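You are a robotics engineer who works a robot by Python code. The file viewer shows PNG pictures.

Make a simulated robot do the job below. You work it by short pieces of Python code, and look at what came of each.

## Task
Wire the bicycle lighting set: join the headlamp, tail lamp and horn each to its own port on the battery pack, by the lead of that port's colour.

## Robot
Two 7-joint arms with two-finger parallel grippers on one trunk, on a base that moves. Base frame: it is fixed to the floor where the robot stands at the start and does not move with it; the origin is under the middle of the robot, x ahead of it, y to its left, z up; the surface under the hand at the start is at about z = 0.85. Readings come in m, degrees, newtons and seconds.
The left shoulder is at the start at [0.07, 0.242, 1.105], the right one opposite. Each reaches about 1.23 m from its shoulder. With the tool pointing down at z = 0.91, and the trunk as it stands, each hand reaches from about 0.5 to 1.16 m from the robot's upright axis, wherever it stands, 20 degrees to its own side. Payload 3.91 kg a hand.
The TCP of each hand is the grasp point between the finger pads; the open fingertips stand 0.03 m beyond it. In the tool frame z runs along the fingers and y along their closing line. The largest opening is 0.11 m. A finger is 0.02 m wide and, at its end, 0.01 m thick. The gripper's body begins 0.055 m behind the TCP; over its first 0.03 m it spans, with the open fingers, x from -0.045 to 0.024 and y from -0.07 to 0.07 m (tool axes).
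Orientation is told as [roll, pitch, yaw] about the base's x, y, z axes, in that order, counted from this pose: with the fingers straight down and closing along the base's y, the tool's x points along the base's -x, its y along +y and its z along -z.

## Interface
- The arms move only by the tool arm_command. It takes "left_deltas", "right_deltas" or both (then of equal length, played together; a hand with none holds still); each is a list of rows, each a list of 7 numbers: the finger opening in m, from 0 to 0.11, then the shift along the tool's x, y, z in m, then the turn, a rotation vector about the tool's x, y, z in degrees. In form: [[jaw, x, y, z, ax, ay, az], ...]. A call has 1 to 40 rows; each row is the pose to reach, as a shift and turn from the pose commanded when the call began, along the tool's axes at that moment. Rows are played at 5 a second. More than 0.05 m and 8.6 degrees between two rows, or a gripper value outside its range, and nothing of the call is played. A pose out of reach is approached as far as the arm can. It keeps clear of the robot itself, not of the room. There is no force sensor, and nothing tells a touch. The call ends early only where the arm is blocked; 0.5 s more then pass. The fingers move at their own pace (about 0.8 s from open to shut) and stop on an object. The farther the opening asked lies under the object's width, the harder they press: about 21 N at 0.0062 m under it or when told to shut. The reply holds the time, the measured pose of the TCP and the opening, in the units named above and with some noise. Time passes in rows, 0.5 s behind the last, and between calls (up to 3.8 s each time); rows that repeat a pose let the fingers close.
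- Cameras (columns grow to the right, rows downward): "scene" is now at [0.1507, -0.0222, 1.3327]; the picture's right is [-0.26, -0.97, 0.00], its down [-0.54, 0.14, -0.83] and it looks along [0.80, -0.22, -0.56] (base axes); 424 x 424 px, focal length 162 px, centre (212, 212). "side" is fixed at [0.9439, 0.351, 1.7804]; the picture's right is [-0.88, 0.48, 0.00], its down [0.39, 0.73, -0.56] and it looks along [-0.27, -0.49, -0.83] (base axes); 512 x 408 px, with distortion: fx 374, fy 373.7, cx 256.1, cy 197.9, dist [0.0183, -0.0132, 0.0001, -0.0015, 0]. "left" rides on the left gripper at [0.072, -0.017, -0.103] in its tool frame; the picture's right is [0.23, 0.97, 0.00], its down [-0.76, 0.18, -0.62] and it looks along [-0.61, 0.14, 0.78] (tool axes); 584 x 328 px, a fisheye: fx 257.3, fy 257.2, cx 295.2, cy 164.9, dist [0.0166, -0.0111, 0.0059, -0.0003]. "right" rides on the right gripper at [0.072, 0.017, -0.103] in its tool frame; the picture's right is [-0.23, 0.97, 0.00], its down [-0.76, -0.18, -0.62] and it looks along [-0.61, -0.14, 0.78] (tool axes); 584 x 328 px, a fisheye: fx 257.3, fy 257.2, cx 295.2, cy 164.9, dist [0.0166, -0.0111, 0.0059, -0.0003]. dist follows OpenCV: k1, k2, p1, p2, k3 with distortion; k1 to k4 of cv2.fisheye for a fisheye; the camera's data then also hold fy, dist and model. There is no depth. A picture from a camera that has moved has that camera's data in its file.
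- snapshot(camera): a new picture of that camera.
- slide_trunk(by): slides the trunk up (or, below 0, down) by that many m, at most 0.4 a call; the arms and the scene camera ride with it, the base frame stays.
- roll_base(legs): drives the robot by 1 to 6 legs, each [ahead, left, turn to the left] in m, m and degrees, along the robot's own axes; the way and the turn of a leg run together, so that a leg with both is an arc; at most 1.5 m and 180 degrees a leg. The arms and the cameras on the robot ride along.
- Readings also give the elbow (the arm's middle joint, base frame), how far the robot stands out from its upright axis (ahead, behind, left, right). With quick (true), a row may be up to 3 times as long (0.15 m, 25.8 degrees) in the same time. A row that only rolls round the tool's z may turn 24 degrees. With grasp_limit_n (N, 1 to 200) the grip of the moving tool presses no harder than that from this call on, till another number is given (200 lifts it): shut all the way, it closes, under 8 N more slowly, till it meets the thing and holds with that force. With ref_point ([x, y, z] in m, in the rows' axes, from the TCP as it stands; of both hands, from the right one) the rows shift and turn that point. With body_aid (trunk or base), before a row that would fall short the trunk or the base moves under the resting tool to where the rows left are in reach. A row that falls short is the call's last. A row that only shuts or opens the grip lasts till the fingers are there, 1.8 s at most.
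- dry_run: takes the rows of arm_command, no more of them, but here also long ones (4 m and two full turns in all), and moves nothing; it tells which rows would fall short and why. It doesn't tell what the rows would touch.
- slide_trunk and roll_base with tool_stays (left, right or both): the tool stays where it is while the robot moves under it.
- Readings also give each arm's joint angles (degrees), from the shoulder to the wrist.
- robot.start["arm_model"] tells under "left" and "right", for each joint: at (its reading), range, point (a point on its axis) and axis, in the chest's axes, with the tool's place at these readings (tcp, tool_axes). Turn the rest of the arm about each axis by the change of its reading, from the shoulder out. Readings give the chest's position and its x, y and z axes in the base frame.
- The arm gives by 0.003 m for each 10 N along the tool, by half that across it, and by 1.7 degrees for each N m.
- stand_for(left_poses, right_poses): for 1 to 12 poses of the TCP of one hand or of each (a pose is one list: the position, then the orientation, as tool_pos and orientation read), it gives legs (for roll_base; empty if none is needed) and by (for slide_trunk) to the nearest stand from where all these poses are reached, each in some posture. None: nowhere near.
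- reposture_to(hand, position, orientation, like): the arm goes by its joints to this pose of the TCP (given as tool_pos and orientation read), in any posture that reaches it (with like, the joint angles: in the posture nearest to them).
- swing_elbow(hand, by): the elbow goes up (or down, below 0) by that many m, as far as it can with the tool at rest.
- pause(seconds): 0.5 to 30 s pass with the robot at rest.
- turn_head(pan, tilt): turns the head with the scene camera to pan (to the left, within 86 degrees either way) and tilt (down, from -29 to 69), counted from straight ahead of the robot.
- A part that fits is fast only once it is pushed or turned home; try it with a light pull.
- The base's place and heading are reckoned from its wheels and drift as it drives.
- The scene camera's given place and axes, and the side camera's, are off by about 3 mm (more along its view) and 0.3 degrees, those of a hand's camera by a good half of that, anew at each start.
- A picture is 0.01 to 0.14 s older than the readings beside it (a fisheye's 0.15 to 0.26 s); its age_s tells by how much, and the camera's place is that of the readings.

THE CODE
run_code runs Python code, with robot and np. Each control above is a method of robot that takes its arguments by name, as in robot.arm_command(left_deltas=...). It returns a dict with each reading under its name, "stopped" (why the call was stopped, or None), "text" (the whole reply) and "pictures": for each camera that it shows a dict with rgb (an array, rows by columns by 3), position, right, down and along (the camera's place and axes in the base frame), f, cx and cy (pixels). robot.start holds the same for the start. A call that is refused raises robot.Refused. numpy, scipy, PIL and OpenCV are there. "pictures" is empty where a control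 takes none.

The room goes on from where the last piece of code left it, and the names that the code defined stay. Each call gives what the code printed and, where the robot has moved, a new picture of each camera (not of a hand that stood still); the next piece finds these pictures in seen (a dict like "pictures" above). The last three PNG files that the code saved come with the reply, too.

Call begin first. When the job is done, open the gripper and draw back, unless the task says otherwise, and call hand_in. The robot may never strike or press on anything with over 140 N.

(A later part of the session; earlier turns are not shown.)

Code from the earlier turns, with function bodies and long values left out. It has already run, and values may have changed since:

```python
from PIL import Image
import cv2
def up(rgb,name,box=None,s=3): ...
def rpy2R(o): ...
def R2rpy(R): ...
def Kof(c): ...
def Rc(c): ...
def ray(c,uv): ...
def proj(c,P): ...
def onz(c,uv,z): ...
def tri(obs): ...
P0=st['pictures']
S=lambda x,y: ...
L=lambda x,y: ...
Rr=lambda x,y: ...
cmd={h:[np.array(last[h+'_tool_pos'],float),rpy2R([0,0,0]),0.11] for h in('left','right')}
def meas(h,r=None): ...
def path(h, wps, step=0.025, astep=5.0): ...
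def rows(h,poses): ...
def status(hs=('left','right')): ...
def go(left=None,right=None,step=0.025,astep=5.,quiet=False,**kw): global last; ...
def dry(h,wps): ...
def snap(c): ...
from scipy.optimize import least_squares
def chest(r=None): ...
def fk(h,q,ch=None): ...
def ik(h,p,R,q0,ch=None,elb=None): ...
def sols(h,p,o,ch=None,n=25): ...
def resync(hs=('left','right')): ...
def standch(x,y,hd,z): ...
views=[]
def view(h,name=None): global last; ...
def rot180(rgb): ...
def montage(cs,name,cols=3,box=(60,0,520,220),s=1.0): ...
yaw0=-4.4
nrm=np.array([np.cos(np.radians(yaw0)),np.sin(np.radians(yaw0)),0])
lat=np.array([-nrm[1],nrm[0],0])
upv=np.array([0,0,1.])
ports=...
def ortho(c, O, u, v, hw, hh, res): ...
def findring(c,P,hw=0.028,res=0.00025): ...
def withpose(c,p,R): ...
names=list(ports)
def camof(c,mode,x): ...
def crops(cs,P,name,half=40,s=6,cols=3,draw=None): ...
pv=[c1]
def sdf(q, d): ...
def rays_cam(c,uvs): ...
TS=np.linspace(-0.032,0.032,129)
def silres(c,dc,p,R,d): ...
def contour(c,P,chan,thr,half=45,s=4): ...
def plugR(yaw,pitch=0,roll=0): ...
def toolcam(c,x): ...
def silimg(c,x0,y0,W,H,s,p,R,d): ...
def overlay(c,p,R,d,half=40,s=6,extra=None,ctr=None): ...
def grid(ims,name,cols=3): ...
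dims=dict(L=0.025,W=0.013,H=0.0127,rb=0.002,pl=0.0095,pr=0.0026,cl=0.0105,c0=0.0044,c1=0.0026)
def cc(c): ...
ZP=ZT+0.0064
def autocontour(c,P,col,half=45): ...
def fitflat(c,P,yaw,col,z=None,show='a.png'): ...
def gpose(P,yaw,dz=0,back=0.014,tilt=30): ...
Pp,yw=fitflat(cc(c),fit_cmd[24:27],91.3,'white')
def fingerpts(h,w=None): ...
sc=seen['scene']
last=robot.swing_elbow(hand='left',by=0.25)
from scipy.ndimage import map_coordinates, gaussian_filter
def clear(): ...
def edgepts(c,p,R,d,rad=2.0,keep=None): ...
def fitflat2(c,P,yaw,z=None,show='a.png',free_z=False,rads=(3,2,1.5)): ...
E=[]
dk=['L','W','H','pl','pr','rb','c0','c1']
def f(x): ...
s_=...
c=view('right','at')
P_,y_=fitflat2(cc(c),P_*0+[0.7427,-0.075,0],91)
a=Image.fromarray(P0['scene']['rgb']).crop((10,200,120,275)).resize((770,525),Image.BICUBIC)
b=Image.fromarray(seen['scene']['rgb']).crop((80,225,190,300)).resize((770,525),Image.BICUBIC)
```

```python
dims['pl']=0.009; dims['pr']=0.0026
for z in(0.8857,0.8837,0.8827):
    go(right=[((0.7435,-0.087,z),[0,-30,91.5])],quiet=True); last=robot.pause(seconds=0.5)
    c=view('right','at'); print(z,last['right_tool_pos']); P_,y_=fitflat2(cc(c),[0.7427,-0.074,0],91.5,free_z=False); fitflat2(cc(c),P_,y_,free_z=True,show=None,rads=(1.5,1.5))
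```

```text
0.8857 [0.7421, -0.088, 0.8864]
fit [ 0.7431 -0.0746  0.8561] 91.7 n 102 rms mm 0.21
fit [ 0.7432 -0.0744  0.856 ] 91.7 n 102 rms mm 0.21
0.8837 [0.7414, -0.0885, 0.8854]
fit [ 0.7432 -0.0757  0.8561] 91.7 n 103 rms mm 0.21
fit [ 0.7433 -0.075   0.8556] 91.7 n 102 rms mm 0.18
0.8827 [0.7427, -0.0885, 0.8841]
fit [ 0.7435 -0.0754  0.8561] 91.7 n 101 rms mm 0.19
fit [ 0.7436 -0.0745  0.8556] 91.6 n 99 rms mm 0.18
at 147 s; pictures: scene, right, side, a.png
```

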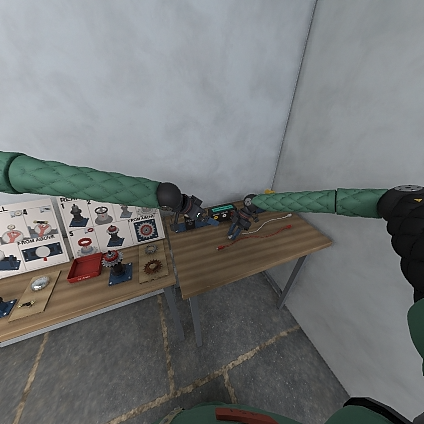

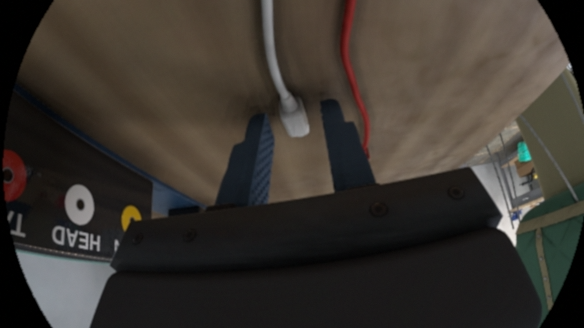

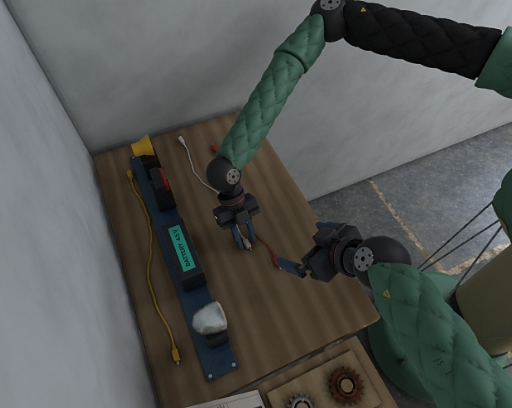

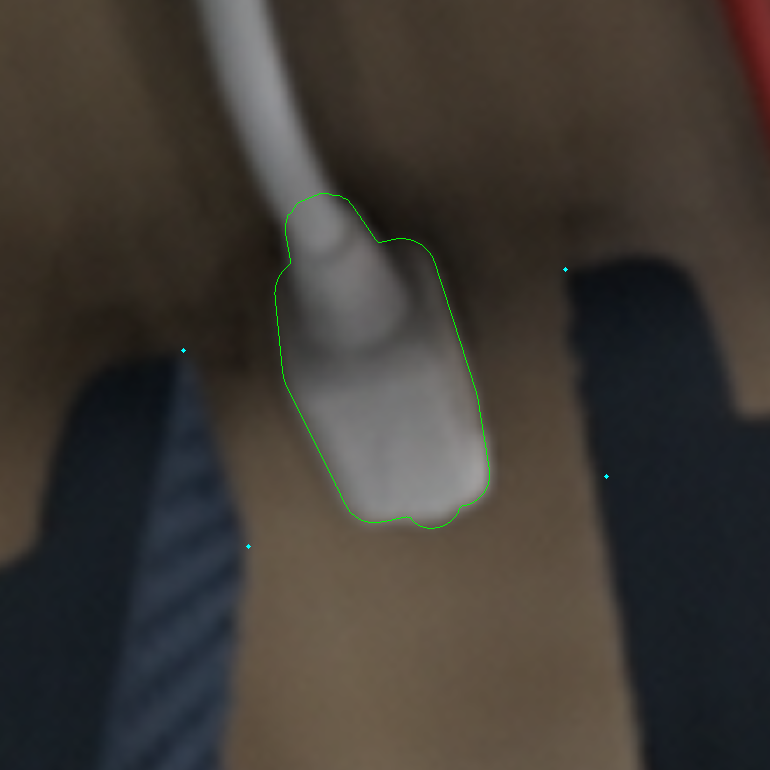

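```python
ZT=0.849; ZP=0.8557
go(right=[((0.7438,-0.0888,0.8809),[0,-30,91.6])],quiet=True); last=robot.pause(seconds=0.5)
c=view('right','at'); P_,y_=fitflat2(cc(c),[0.7435,-0.075,0],91.6,show=None)
go(right=[(None,None,0.016)],quiet=True)
go(right=[(None,None,0.0)]*3); last=robot.pause(seconds=0.5)
c0=view('right','closed')
def intool(h,P,R): 
    p,Rt,_=cmd[h]; return Rt.T@(P-p),Rt.T@R
def inworld(h,g):
    p,Rt,_=cmd[h]; return p+Rt@g[0],Rt@g[1]
G=intool('right',P_,plugR(y_)); print(G[0])
i0=overlay(cc(c0),*inworld('right',G),dims,half=45,s=7)[0]
go(right=[(cmd['right'][0]+[0,0,0.043],None)],step=0.01); last=robot.pause(seconds=0.5)
c=view('right','lifted')
grid([i0,overlay(cc(c),*inworld('right',G),dims,half=45,s=7)[0]],'a.png',2)
```

```text
fit [ 0.7443 -0.0754  0.8557] 91.6 n 102 rms mm 0.16
right [0.7417, -0.0903, 0.8814] [0.5, -30.4, 91.3] w 0.0119 | cmd [ 0.7438 -0.0888  0.8809] [  0.  -30.   91.6] | elb [0.3132, -0.379, 1.2325] q [88.3, 44.3, -109.6, 92.9, 119.1, -58.2, -76.4]
[ 0.001  -0.0009  0.0285]
right [0.7421, -0.0893, 0.9252] [0.5, -30.4, 91.3] w 0.0119 | cmd [ 0.7438 -0.0888  0.9239] [  0.  -30.   91.6] | elb [0.3047, -0.3828, 1.2549] q [92.7, 45.2, -109.9, 94.8, 121.1, -60.3, -74.9]
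at 152 s; pictures: scene, right, side, a.png
```

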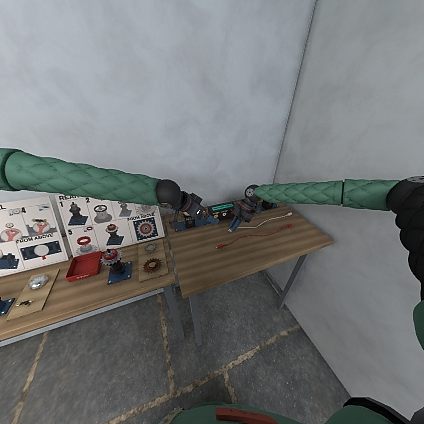

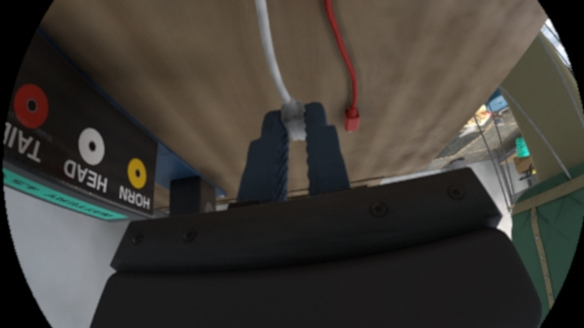

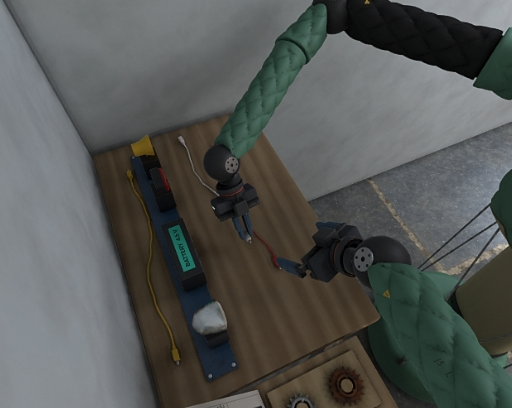

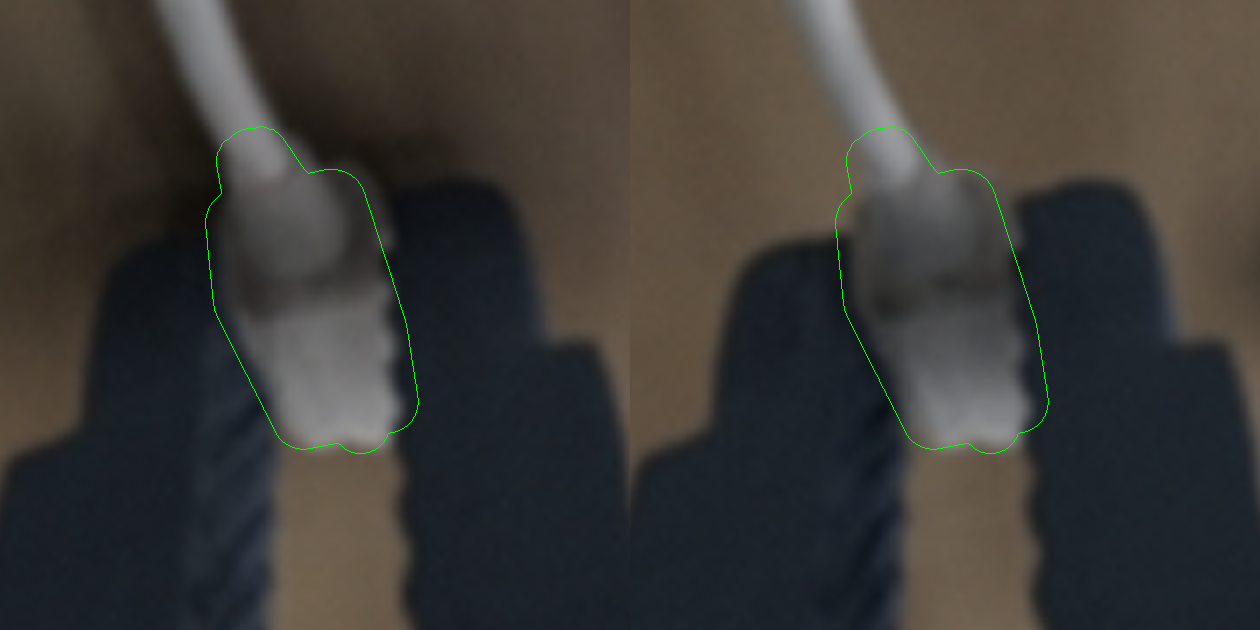

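```python
go(left=[((0.78,0.14,1.08),[0,-48,-90])])
go(right=[((0.76,-0.09,0.93),[0,-30,45]),((0.785,-0.09,0.924),[0,-30,-4.4])],step=0.015,astep=4)
go(left=[((0.80,0.07,1.0),[0,-52,-92])]); clear()
```

```text
left [0.779, 0.1389, 1.0775] [0.0, -48.3, -90.2] w 0.1103 | cmd [0.78 0.14 1.08] [ -0. -48. -90.] | elb [0.6969, 0.7589, 1.3601] q [108.3, 45.5, -116.8, 115.4, 103.4, -24.2, -10.0]
right [0.7838, -0.0921, 0.9252] [0.4, -29.6, -4.3] w 0.0119 | cmd [ 0.785 -0.09   0.924] [  0.  -30.   -4.4] | elb [0.3253, -0.3658, 1.316] q [101.5, 41.5, -122.1, 107.5, 60.8, -46.9, 65.5]
left [0.7993, 0.069, 0.9984] [0.2, -52.2, -92.7] w 0.1103 | cmd [0.8  0.07 1.  ] [  0. -52. -92.] | elb [0.7284, 0.6877, 1.2941] q [98.3, 38.3, -114.2, 106.8, 104.4, -18.1, -16.8]
left forearm to stand 0.138; right elbow to wall 0.130
at 162 s; pictures: scene, right, left, side
```

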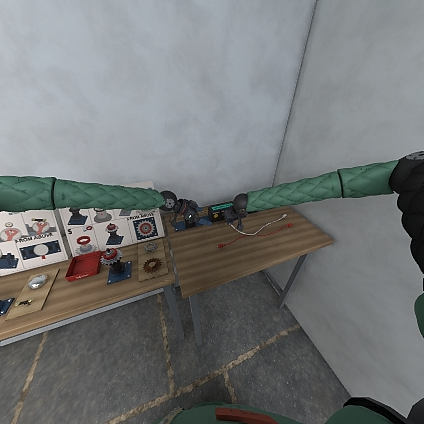

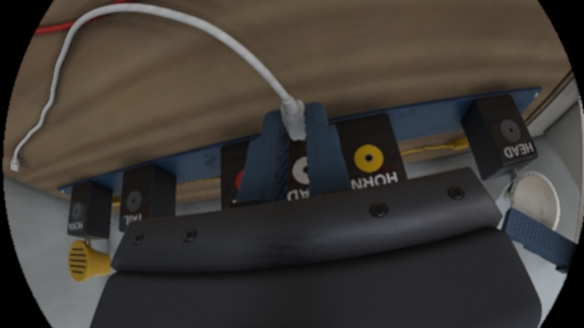

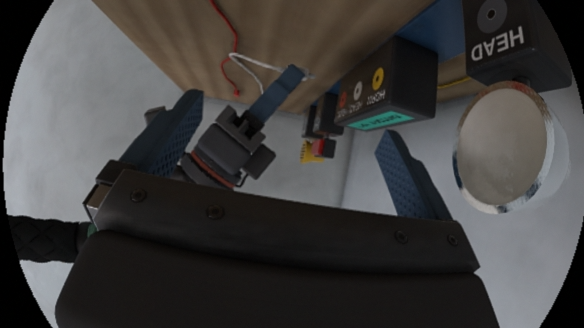

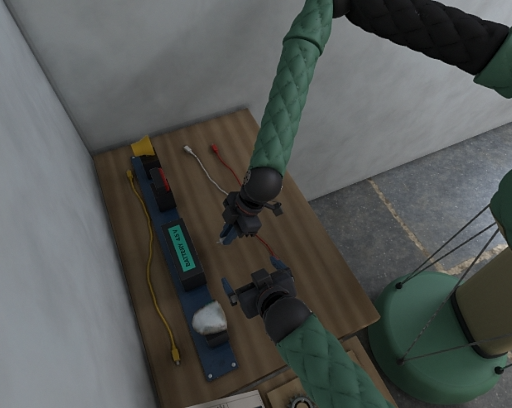

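```python
go(left=[((0.785,0.03,0.98),None),((0.785,-0.005,0.925),[0,-52,-90])],step=0.015); clear()
last=robot.pause(seconds=0.5)
c=view('right','side'); cl=view('left','side')
G=(np.array([G[0][0],0,G[0][2]]),G[1])
p_,R_=inworld('right',G)
grid([overlay(cc(c),p_,R_,dims,half=40,s=9,extra=fingerpts('right',0.012))[0],overlay(cc(cl),p_,R_,dims,half=40,s=9,extra=fingerpts('right',0.012))[0]],'a.png',2)
```

```text
left [0.7843, -0.0058, 0.9246] [0.0, -52.2, -90.3] w 0.1103 | cmd [ 0.785 -0.005  0.925] [ -0. -52. -90.] | elb [0.7496, 0.6008, 1.263] q [94.2, 28.8, -117.0, 101.0, 83.8, -12.4, 5.1]
left forearm to stand 0.116; right elbow to wall 0.131
at 165 s; pictures: scene, left, side, a.png
```

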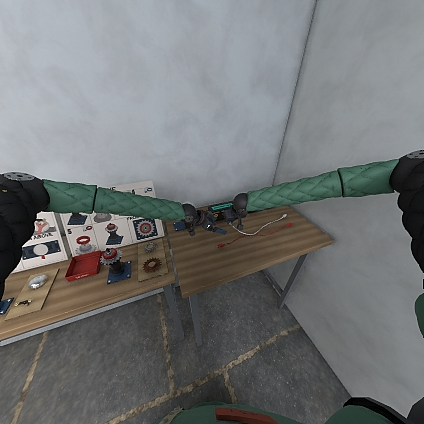

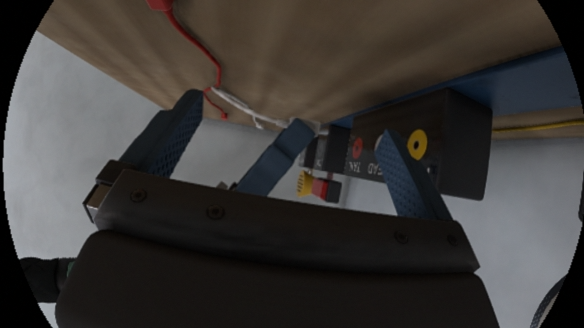

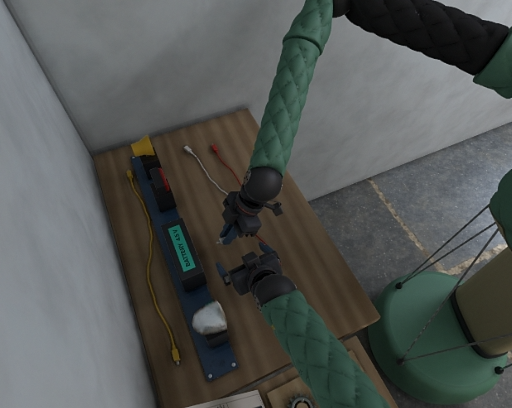

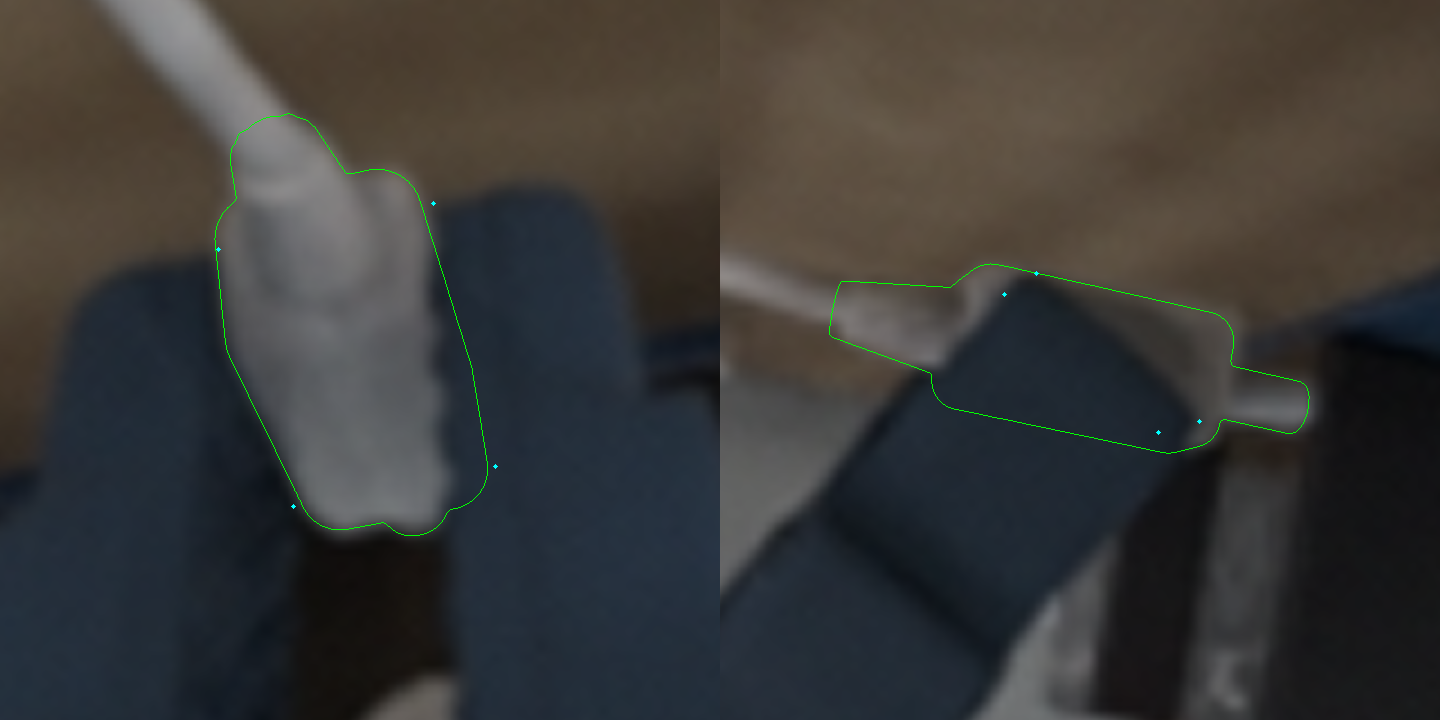

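```python
go(left=[((0.775,0.01,1.02),[0,-48,-88]),((0.775,0.12,1.08),None),((0.79,0.26,1.06),[0,-45,-80])]); clear()
for i,n in enumerate(names): ports[n]=fit_cmd[6+3*i:9+3*i]+[0,0,0.002]
TIP=dims['L']/2+dims['pl']
def tip(h,g=None):
    p_,R_=inworld(h,g or G); return p_+R_[:,0]*TIP
def pose_for(P,gap,g=None,yaw=yaw0,pitch=0):
    g=g or G; Rp=plugR(yaw,pitch); Rt=Rp@g[1].T
    ctr=P-Rp[:,0]*(gap+TIP); return ctr-Rt@g[0],Rt
p,R=pose_for(ports['head'],0.03); print(p,R2rpy(R))
go(right=[((0.80,0.03,0.93),None),(p-nrm*0.02,R),(p,R)],step=0.015); last=robot.pause(seconds=0.5)
c=view('right','appr')
def ringfit(c,P):
    uv,sc,im,Q=findring(c,P,hw=0.022); print('ring',Q,'d lat,z mm',((Q-P)@lat*1000).round(1),((Q-P)[2]*1000).round(1),'score',round(float(sc),2)); return Q,im
Q,im=ringfit(cc(c),ports['head'])
grid([overlay(cc(c),*inworld('right',G),dims,half=45,s=8,ctr=tip('right'),extra=[ports['head']])[0],cv2.resize(im,(720,720))],'a.png',2)
```

```text
left [0.7905, 0.2594, 1.0574] [0.2, -45.5, -80.3] w 0.1103 | cmd [0.79 0.26 1.06] [  0. -45. -80.] | elb [0.641, 0.8629, 1.3305] q [108.2, 58.5, -118.2, 121.9, 90.2, -28.8, 1.1]
left forearm to stand 0.144; right elbow to wall 0.130
[0.8291 0.1093 0.924 ] [  0.    -30.     -4.431]
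right [0.8276, 0.1082, 0.9245] [0.4, -29.6, -4.3] w 0.0119 | cmd [0.8291 0.1093 0.924 ] [  0.  -30.   -4.4] | elb [0.4567, -0.2567, 1.3031] q [98.0, 23.8, -116.7, 104.7, 58.4, -55.4, 80.0]
ring [0.8949 0.1108 0.903 ] d lat,z mm 6.5 4.2 score 0.29
at 174 s; pictures: scene, right, left, side, a.png
```

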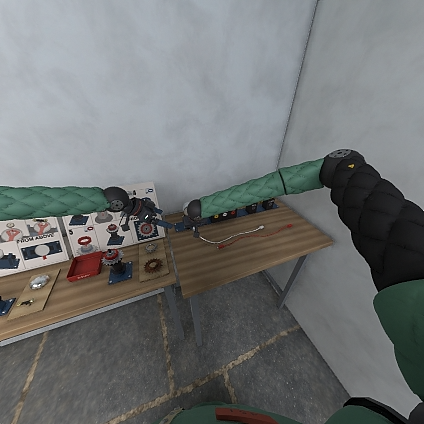

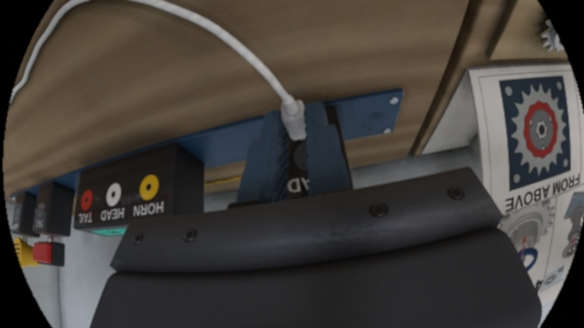

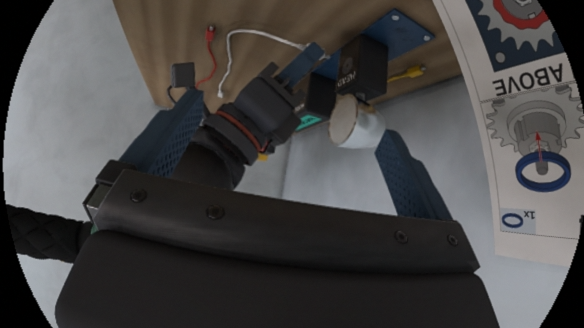

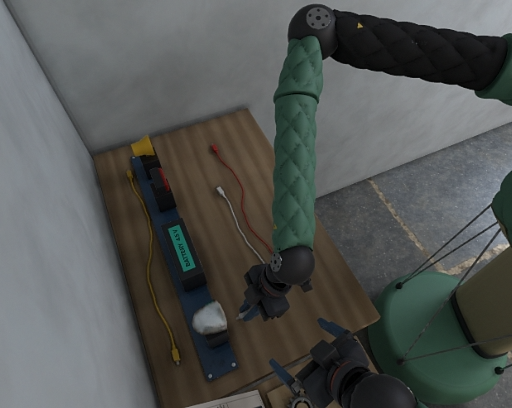

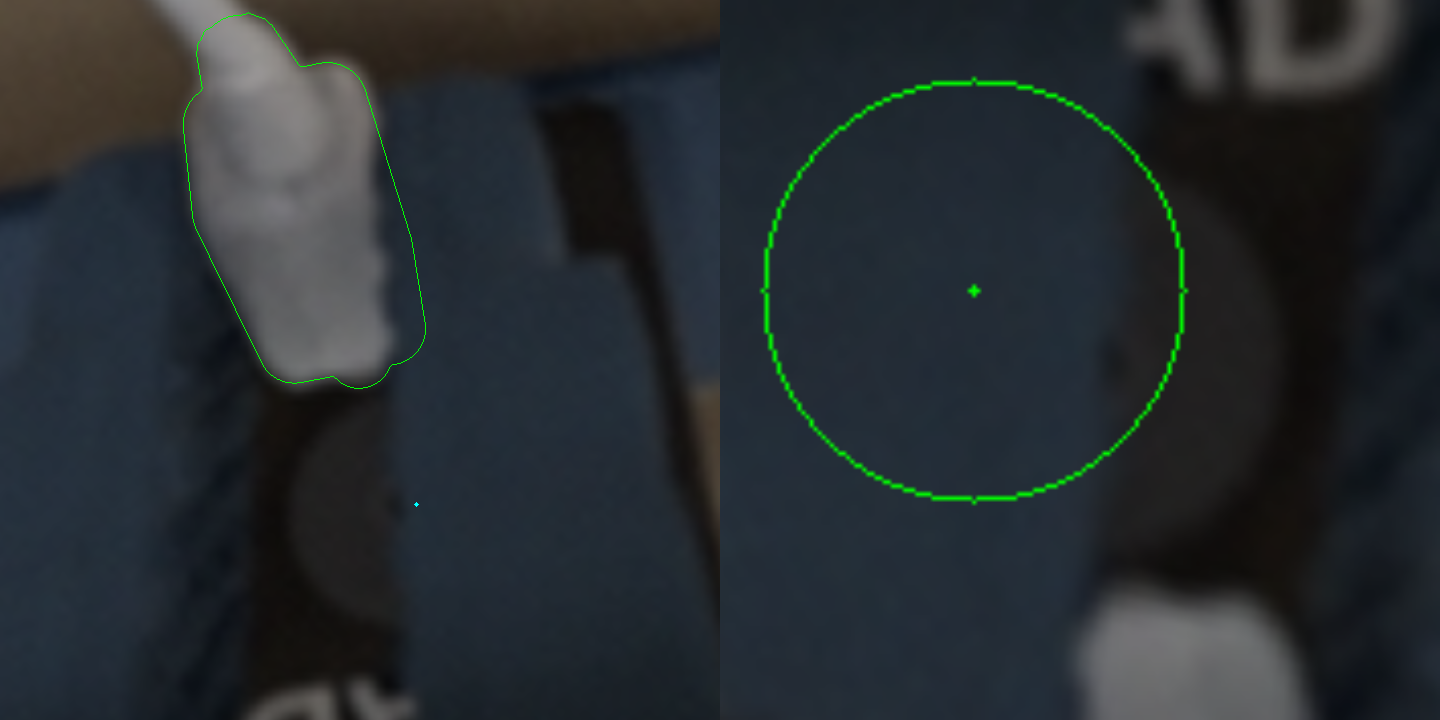

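```python
go(left=[((0.805,0.22,0.99),[0,-50,-82])],step=0.015); clear()
go(left=[((0.812,0.20,0.93),[0,-50,-82])],step=0.015); clear()
last=robot.pause(seconds=0.5)
c=view('right','appr'); cl=view('left','appr')
def ringpts(P,r=0.013,n=72):
    a=np.linspace(0,2*np.pi,n,endpoint=False); return P+r*(np.cos(a)[:,None]*lat+np.sin(a)[:,None]*upv)
def bright(im,g=1.8): return np.clip(im.astype(float)*g,0,255).astype(np.uint8)
def show2(c,cl,P,name='a.png',half=40,s=9,g=1.8,gg=None):
    ims=[]
    for k in(c,cl):
        if k is None: continue
        k=dict(cc(k)) if 'fixed' not in k else dict(k); k['rgb']=bright(k['rgb'],g)
        ims.append(overlay(k,*inworld('right',gg or G),dims,half=half,s=s,ctr=(tip('right',gg)+P)/2,extra=list(ringpts(P,n=24))+[P])[0])
    grid(ims,name,len(ims))
show2(c,cl,ports['head'])
```

```text
left [0.8043, 0.2188, 0.9891] [-0.3, -50.3, -82.0] w 0.1103 | cmd [0.805 0.22  0.99 ] [  0. -50. -82.] | elb [0.6724, 0.8215, 1.2981] q [100.8, 53.3, -118.9, 116.8, 85.7, -18.6, 0.5]
left forearm to stand 0.081; right elbow to wall 0.251
left [0.812, 0.1992, 0.9282] [-0.2, -50.3, -82.0] w 0.1103 | cmd [0.812 0.2   0.93 ] [  0. -50. -82.] | elb [0.6926, 0.7921, 1.2654] q [95.5, 49.9, -119.0, 113.0, 78.9, -15.4, 4.6]
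left forearm to stand 0.037; right elbow to wall 0.251
at 178 s; pictures: scene, left, side, a.png
```

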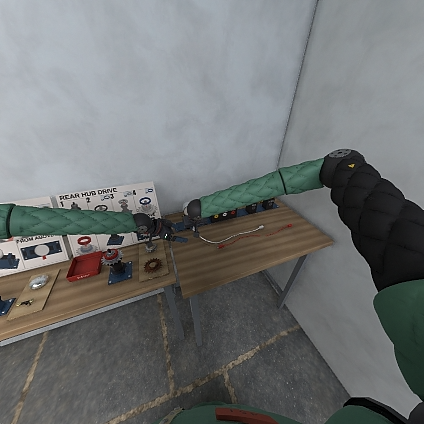

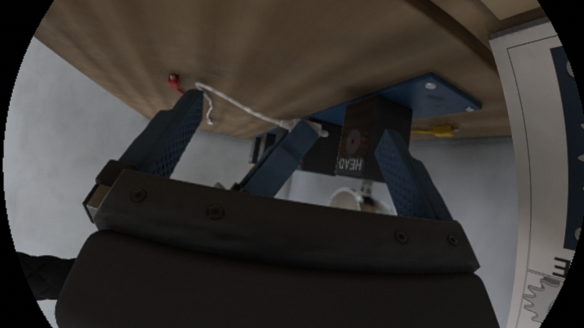

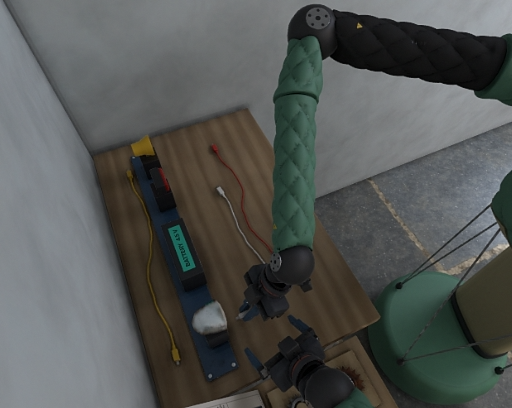

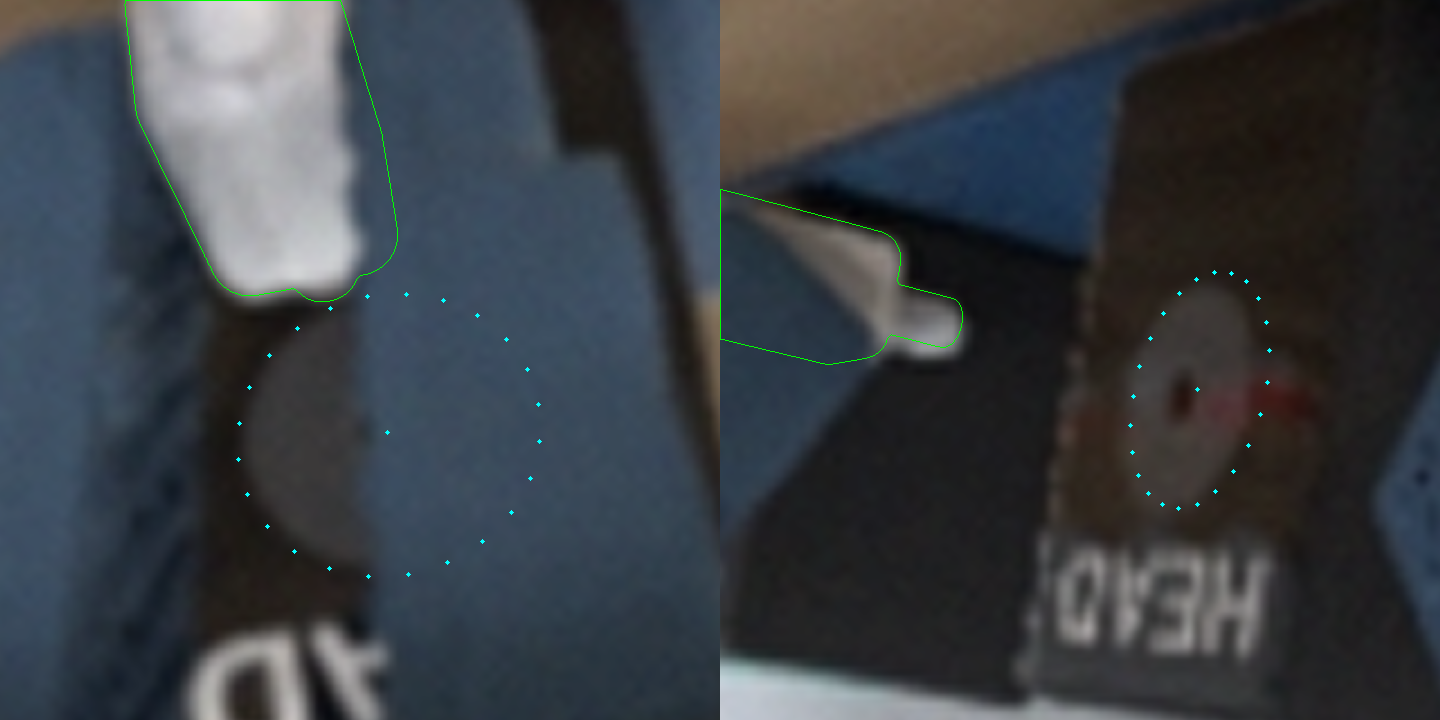

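```python
def arcfit(c,P,amin=0,amax=360,r0=0.0125,free_r=False,rad=0.0022):
    # edge of the ring on the face plane; angle 0 = +lat (left), 90 = up
    im=gaussian_filter(c['rgb'].astype(float),(0.5,0.5,0)); x=np.array([0,0,r0])
    for it in range(3):
        A=np.radians(np.arange(amin,amax,4.)); t=np.arange(-rad-0.0006,rad+0.00061,0.0001)
        dirs=np.cos(A)[:,None]*lat+np.sin(A)[:,None]*upv; C=P+x[0]*lat+x[1]*upv
        Q=C+dirs[:,None,:]*(x[2]+t)[None,:,None]; uv=proj(c,Q.reshape(-1,3)).reshape(Q.shape[:2]+(2,))
        prof=np.stack([map_coordinates(im[...,k],[uv[...,1],uv[...,0]],order=3) for k in range(3)],-1)
        g=(prof[:,:-12]-prof[:,12:]).max(-1); i=g.argmax(1); rr=x[2]+t[6:-6][i]; ok=(i>0)&(i<g.shape[1]-1)
        pts=(np.stack([x[0]+rr*np.cos(A),x[1]+rr*np.sin(A)],1))[ok]
        s_=least_squares(lambda y:np.r_[(np.linalg.norm(pts-y[:2],axis=1)-y[2])/0.0002,(y[2]-r0)/(1 if free_r else 1e-6)],x,loss='cauchy',x_scale=1e-3); x=s_.x; rad=min(rad,0.0015)
    print('arc d lat,z,r mm',(x*1000).round(2),'n',ok.sum(),'med',np.median(np.abs(s_.fun)*0.2).round(2))
    return P+x[0]*lat+x[1]*upv
for k,n in((0,'bw'),(1,'bw'),(1,'by'),(0,'br'),(5,'head'),(6,'head'),(9,'tail'),(12,'horn')):
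    arcfit(cc(views[k]),ports[n],free_r=True)
print('now'); arcfit(cc(c),ports['head'],115,245)
ports['head']=ports['head']-nrm*0.0005
p,R=pose_for(ports['head'],0.006)
go(right=[(p,R)],step=0.004); last=robot.pause(seconds=0.5)
c=view('right','appr'); cl=view('left','appr'); show2(c,cl,ports['head'],half=30,s=12)
```

```text
arc d lat,z,r mm [-0.61  1.66 12.77] n 90 med 0.09
arc d lat,z,r mm [ 0.63  0.38 12.77] n 90 med 0.1
arc d lat,z,r mm [ 1.02  0.45 12.86] n 90 med 0.1
arc d lat,z,r mm [-0.48  1.63 12.61] n 90 med 0.09
arc d lat,z,r mm [ 0.8  -0.72 12.6 ] n 90 med 0.1
arc d lat,z,r mm [ 0.14  0.63 12.59] n 90 med 0.1
arc d lat,z,r mm [ 0.7   0.64 12.52] n 90 med 0.09
arc d lat,z,r mm [ 0.24  1.03 12.42] n 90 med 0.1
now
arc d lat,z,r mm [ 0.2  -0.38 12.5 ] n 33 med 0.1
right [0.8501, 0.1054, 0.9234] [0.4, -29.6, -4.3] w 0.0119 | cmd [0.8525 0.1075 0.924 ] [  0.  -30.   -4.4] | elb [0.4651, -0.248, 1.3008] q [98.2, 22.5, -116.6, 101.4, 60.6, -54.3, 77.6]
at 181 s; pictures: scene, right, side, a.png
```

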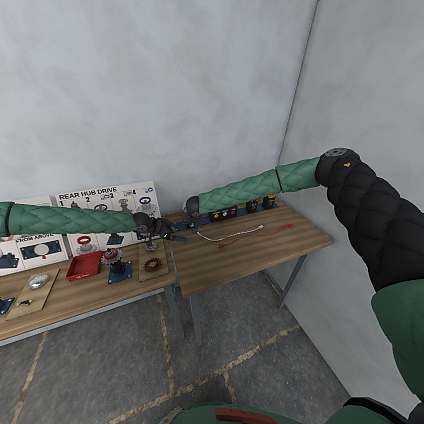

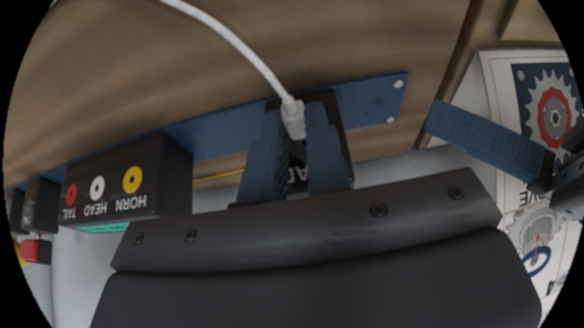

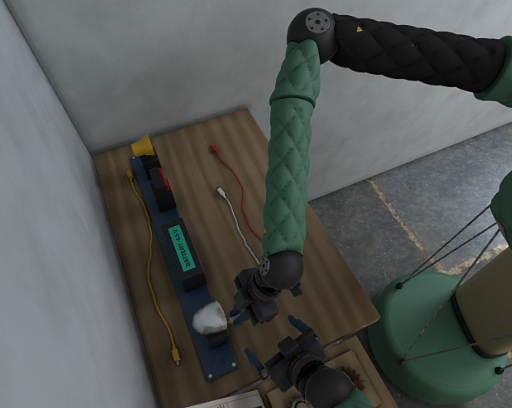

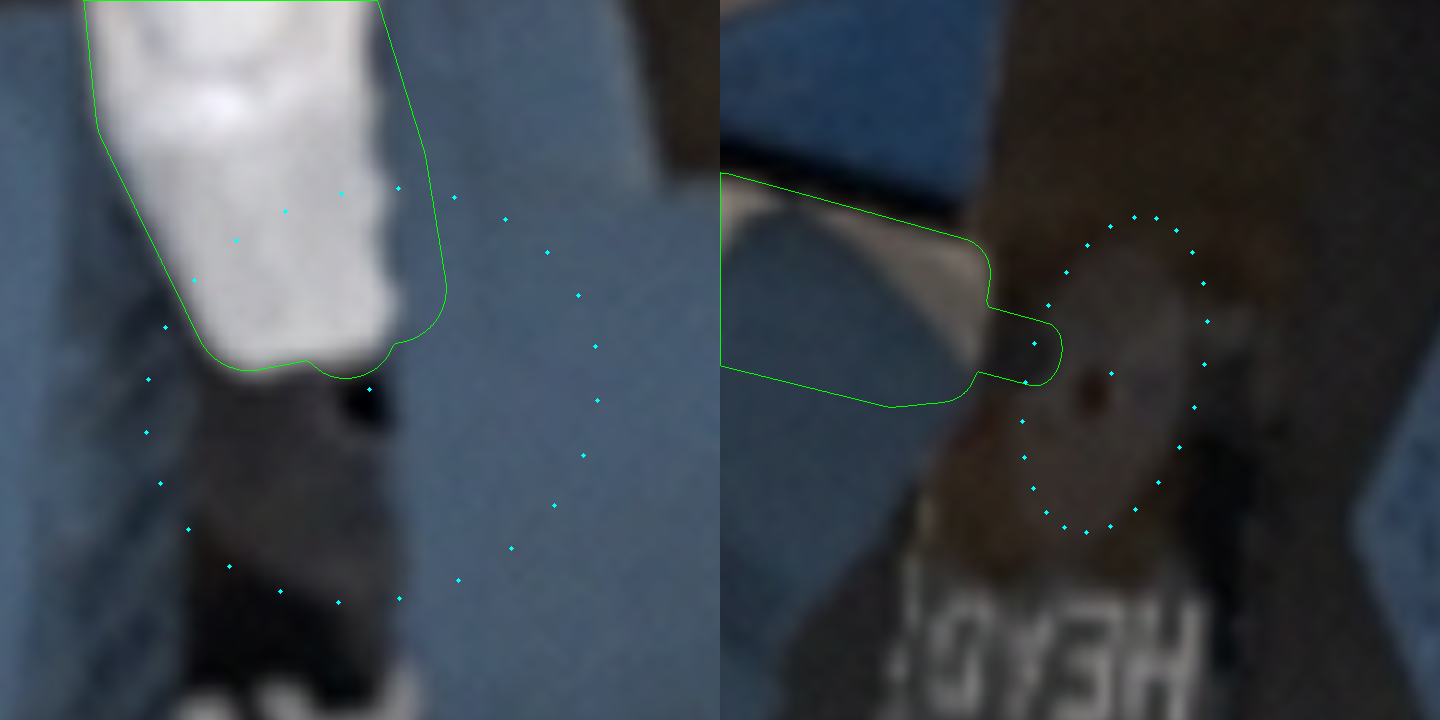

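```python
ports['head']=ports['head']+upv*0.0007-nrm*0.001
def push(P,gaps,name='a.png',useleft=True,step=0.001,g=1.8,half=30,s=7):
    global last,c,cl
    ims=[];ims2=[]
    for gap in gaps:
        p,R=pose_for(P,gap); ok=go(right=[(p,R)],step=step,quiet=True); last=robot.pause(seconds=0.5)
        c=view('right','push'); cl=view('left','push') if useleft else None
        e=meas('right')[0]-cmd['right'][0]
        print('gap %.1f'%(gap*1000),'err n,lat,z mm',(np.array([e@nrm,e@lat,e[2]])*1000).round(1),last['right_orientation'],last['right_gripper_width'])
        for k,L_ in((c,ims),(cl,ims2)):
            if k is None: continue
            k=cc(k); k['rgb']=bright(k['rgb'],g)
            L_.append(overlay(k,*inworld('right',G),dims,half=half,s=s,ctr=P-nrm*0.008,extra=list(ringpts(P,0.0125,n=16))+[P])[0])
        if not ok: break
    grid(ims+ims2,name,len(ims))
push(ports['head'],[0.002,-0.002,-0.005])
```

```text
gap 2.0 err n,lat,z mm [-2.2 -1.1  1.7] [0.4, -29.6, -4.5] 0.0119
gap -2.0 err n,lat,z mm [-2.2 -0.9  0.8] [0.4, -29.6, -4.3] 0.0119
gap -5.0 err n,lat,z mm [-3.2 -0.8  2.6] [0.4, -29.3, -4.4] 0.0119
at 185 s; pictures: scene, right, side, a.png
```

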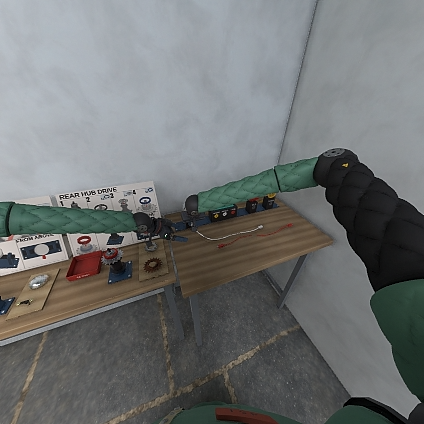

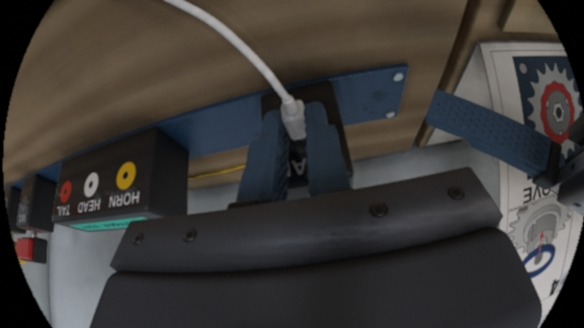

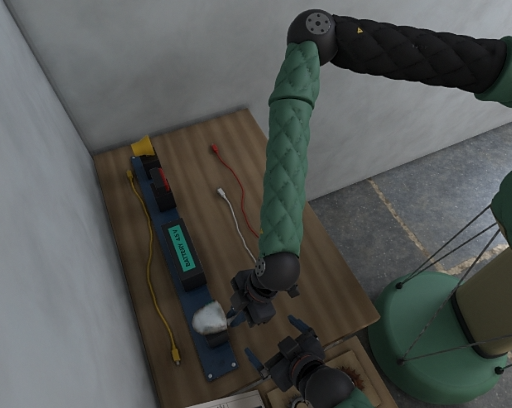

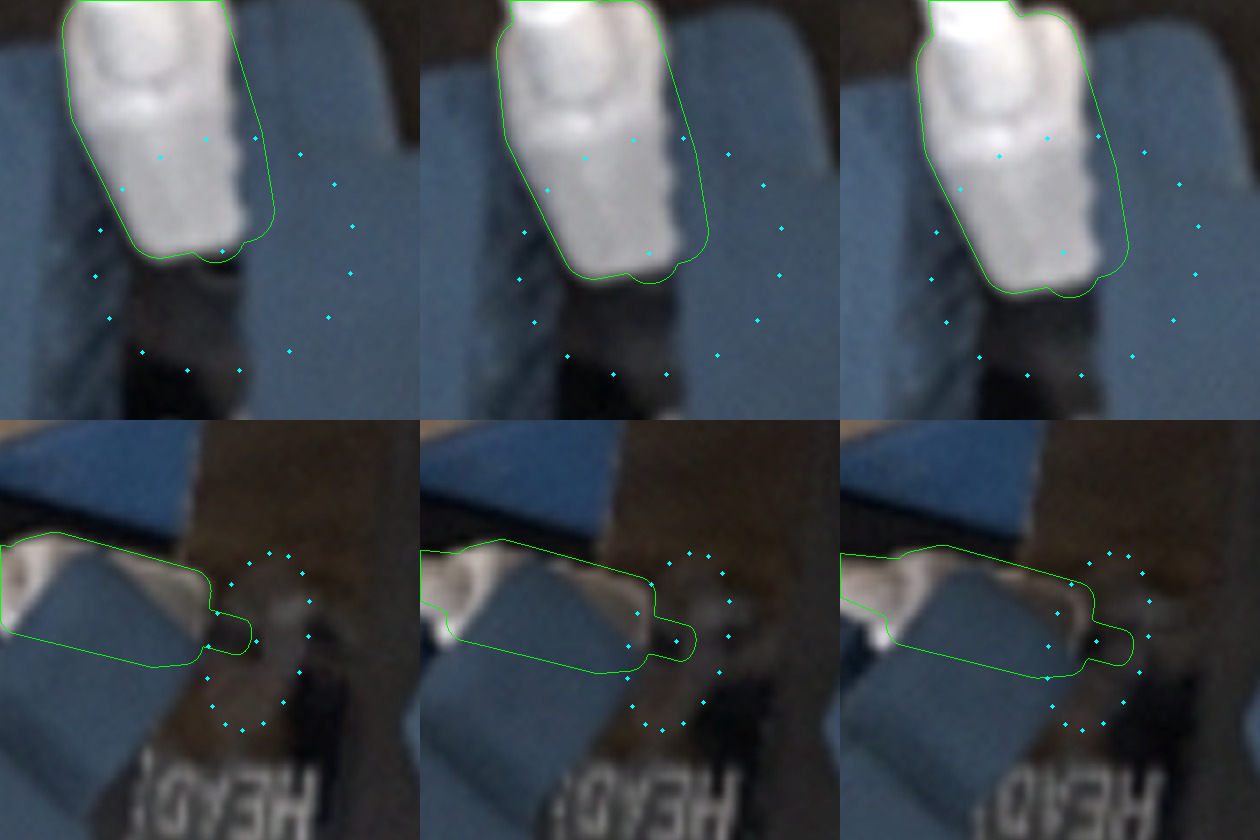

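```python
def track(a,b,uv,half=8,search=14,s=4):
    def cr(im,h):
        x0,y0=uv[0]-h,uv[1]-h
        return cv2.warpAffine(im,np.array([[s,0,-x0*s],[0,s,-y0*s]],float),(2*h*s,2*h*s),flags=cv2.INTER_CUBIC).astype(np.float32)
    m=cv2.matchTemplate(cr(b['rgb'],half+search),cr(a['rgb'],half),cv2.TM_CCOEFF_NORMED)
    j,i=np.unravel_index(m.argmax(),m.shape); di=dj=0
    if 0<i<m.shape[1]-1 and 0<j<m.shape[0]-1:
        di=0.5*(m[j,i-1]-m[j,i+1])/(m[j,i-1]-2*m[j,i]+m[j,i+1]); dj=0.5*(m[j-1,i]-m[j+1,i])/(m[j-1,i]-2*m[j,i]+m[j+1,i])
    return np.array([i+di,j+dj])/s-search
i0=len(views)-6
push(ports['head'],[-0.007,-0.009,-0.011])
Ls=[v for v in views[i0:] if v['hand']=='left']
k0=cc(Ls[0]); p,R=Ls[0]['cmd']
fp=pose_for(ports['head'],0.002); fu=proj(k0,fp[0]+fp[1]@[0.01,0.012,0.024]); hu=proj(k0,ports['head']+upv*0.022)
sc_=np.linalg.norm(proj(k0,ports['head']-nrm*0.03)-proj(k0,ports['head']-nrm*0.031))
for v in Ls: print(((track(Ls[0],v,fu)-track(Ls[0],v,hu))/sc_).round(2))
```

```text
gap -7.0 err n,lat,z mm [-5.1 -1.2  2.4] [0.5, -29.3, -4.3] 0.0119
gap -9.0 err n,lat,z mm [-3.9 -0.3  1.4] [0.6, -29.3, -4.3] 0.0119
gap -11.0 err n,lat,z mm [-3.6 -0.4  2. ] [0.6, -29.3, -4.4] 0.0119
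[0. 0.]
[3.2 1.3]
[5.31 2.11]
[6.39 2.33]
[8.88 2.92]
[10.61  3.54]
at 188 s; pictures: scene, right, side, a.png
```

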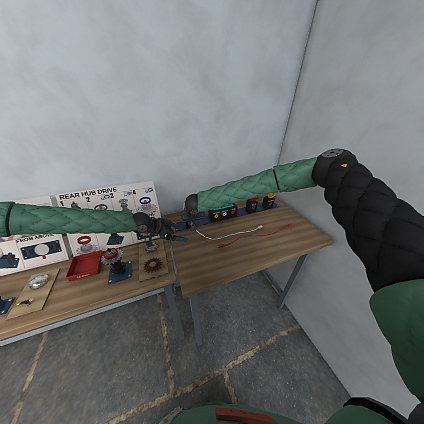

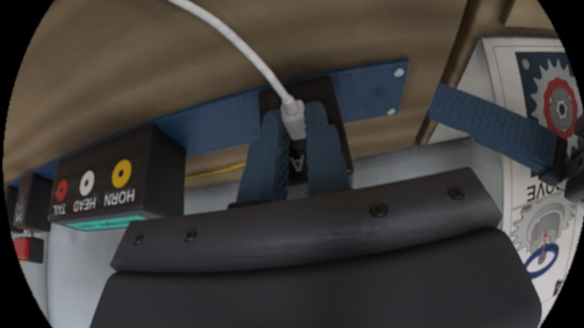

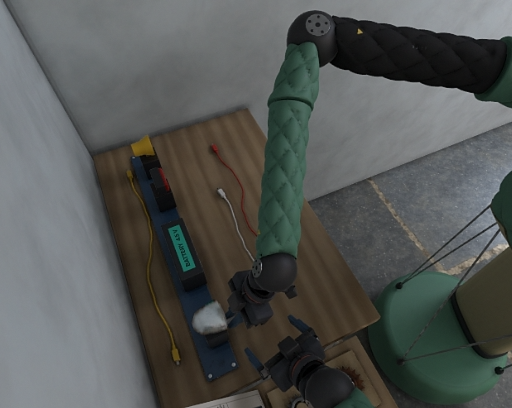

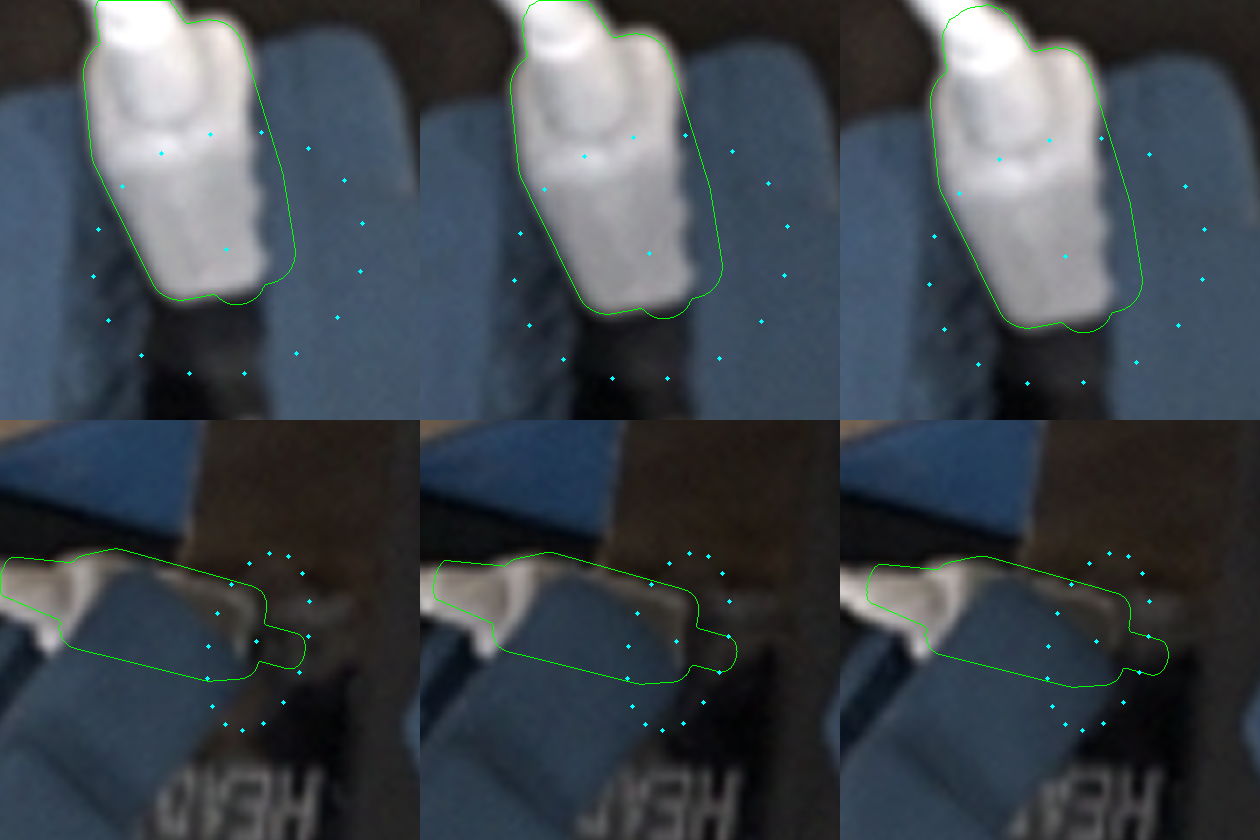

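```python
push(ports['head'],[-0.0125,-0.014,-0.0155])
Ls=[v for v in views[i0:] if v['hand']=='left']
for v in Ls: print(((track(Ls[0],v,fu,search=18)-track(Ls[0],v,hu))/sc_).round(2))
Rs=[v for v in views[i0:] if v['hand']=='right']
print([track(Rs[0],v,(292,112),half=7,search=4).round(2) for v in Rs])
```

```text
gap -12.5 err n,lat,z mm [-5.1 -0.4  2.1] [0.5, -29.1, -4.4] 0.0119
OFF right 0.006831021137024667 t: 189.8
left_tool_pos: [0.8106, 0.1973, 0.9285]
left_orientation: [-0.2, -50.3, -82.1]
left_gripper_width: 0.1103
left_joint angles: [96.5, 49.5, -120.1, 112.9, 79.5, -14.9, 4.7]
left_elbow: [0.6939, 0.791, 1.2683]
right_tool_pos: [0.865, 0.1061, 0.9268]
right_orientation: [0.4, -29.1, -4.3]
right_gripper_width: 0.0119
right_joint angles: [97.8, 21.7, -116.0, 98.8, 62.8, -53.9, 75.0]
right_elbow: [0.468, -0.2405, 1.2996]
right joints allow a turn about the tool's z of: [160.0, -260.0]
trunk travel left (down, up): [-0.693, 0.247]
robot x, y, heading: [0.0617, 0.3444, -19.9]
stands out: [0.864, 0.27, 0.73, 0.499]
chest position: [0.0717, 0.3412, 1.2449]
chest axes: [[0.9409, -0.3385, -0.0088], [0.3385, 0.941, -0.0016], [0.0088, -0.0014, 1.0]]
head pan, tilt: [-4.9, 35.1]
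gap -14.0 err n,lat,z mm [-6.5 -0.4  2.1] [0.4, -29.1, -4.3] 0.0119
OFF right 0.008198871815323496 t: 191.0
left_tool_pos: [0.812, 0.1973, 0.9293]
left_orientation: [-0.3, -50.3, -82.0]
left_gripper_width: 0.1103
left_joint angles: [96.6, 49.5, -120.2, 112.7, 80.1, -14.8, 4.1]
left_elbow: [0.6939, 0.791, 1.2683]
right_tool_pos: [0.8651, 0.1062, 0.9269]
right_orientation: [0.4, -28.9, -4.4]
right_gripper_width: 0.0119
right_joint angles: [97.8, 21.6, -116.0, 98.7, 63.0, -54.0, 74.8]
right_elbow: [0.4701, -0.2384, 1.299]
right joints allow a turn about the tool's z of: [160.0, -260.0]
trunk travel left (down, up): [-0.693, 0.247]
robot x, y, heading: [0.0617, 0.3444, -19.9]
stands out: [0.864, 0.27, 0.73, 0.498]
chest position: [0.0701, 0.3424, 1.244]
chest axes: [[0.9409, -0.3386, -0.0084], [0.3386, 0.9409, -0.0014], [0.0083, -0.0016, 1.0]]
head pan, tilt: [-4.9, 35.1]
gap -15.5 err n,lat,z mm [-7.9 -0.3  2.2] [0.4, -28.9, -4.4] 0.0119
[0. 0.]
[3.2 1.3]
[5.31 2.11]
[6.39 2.33]
[8.88 2.92]
[10.61  3.54]
[10.92  3.52]
[10.74  3.73]
[10.69  3.58]
[array([-0., -0.]), array([-0.07, -0.05]), array([-0.06, -0.02]), array([-0.07, -0.05]), array([-0.03, -0.23]), array([ 0.18, -0.23]), array([ 0.16, -0.22]), array([ 0.08, -0.26]), array([ 0.19, -0.32])]
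at 192 s; pictures: scene, side, a.png
```

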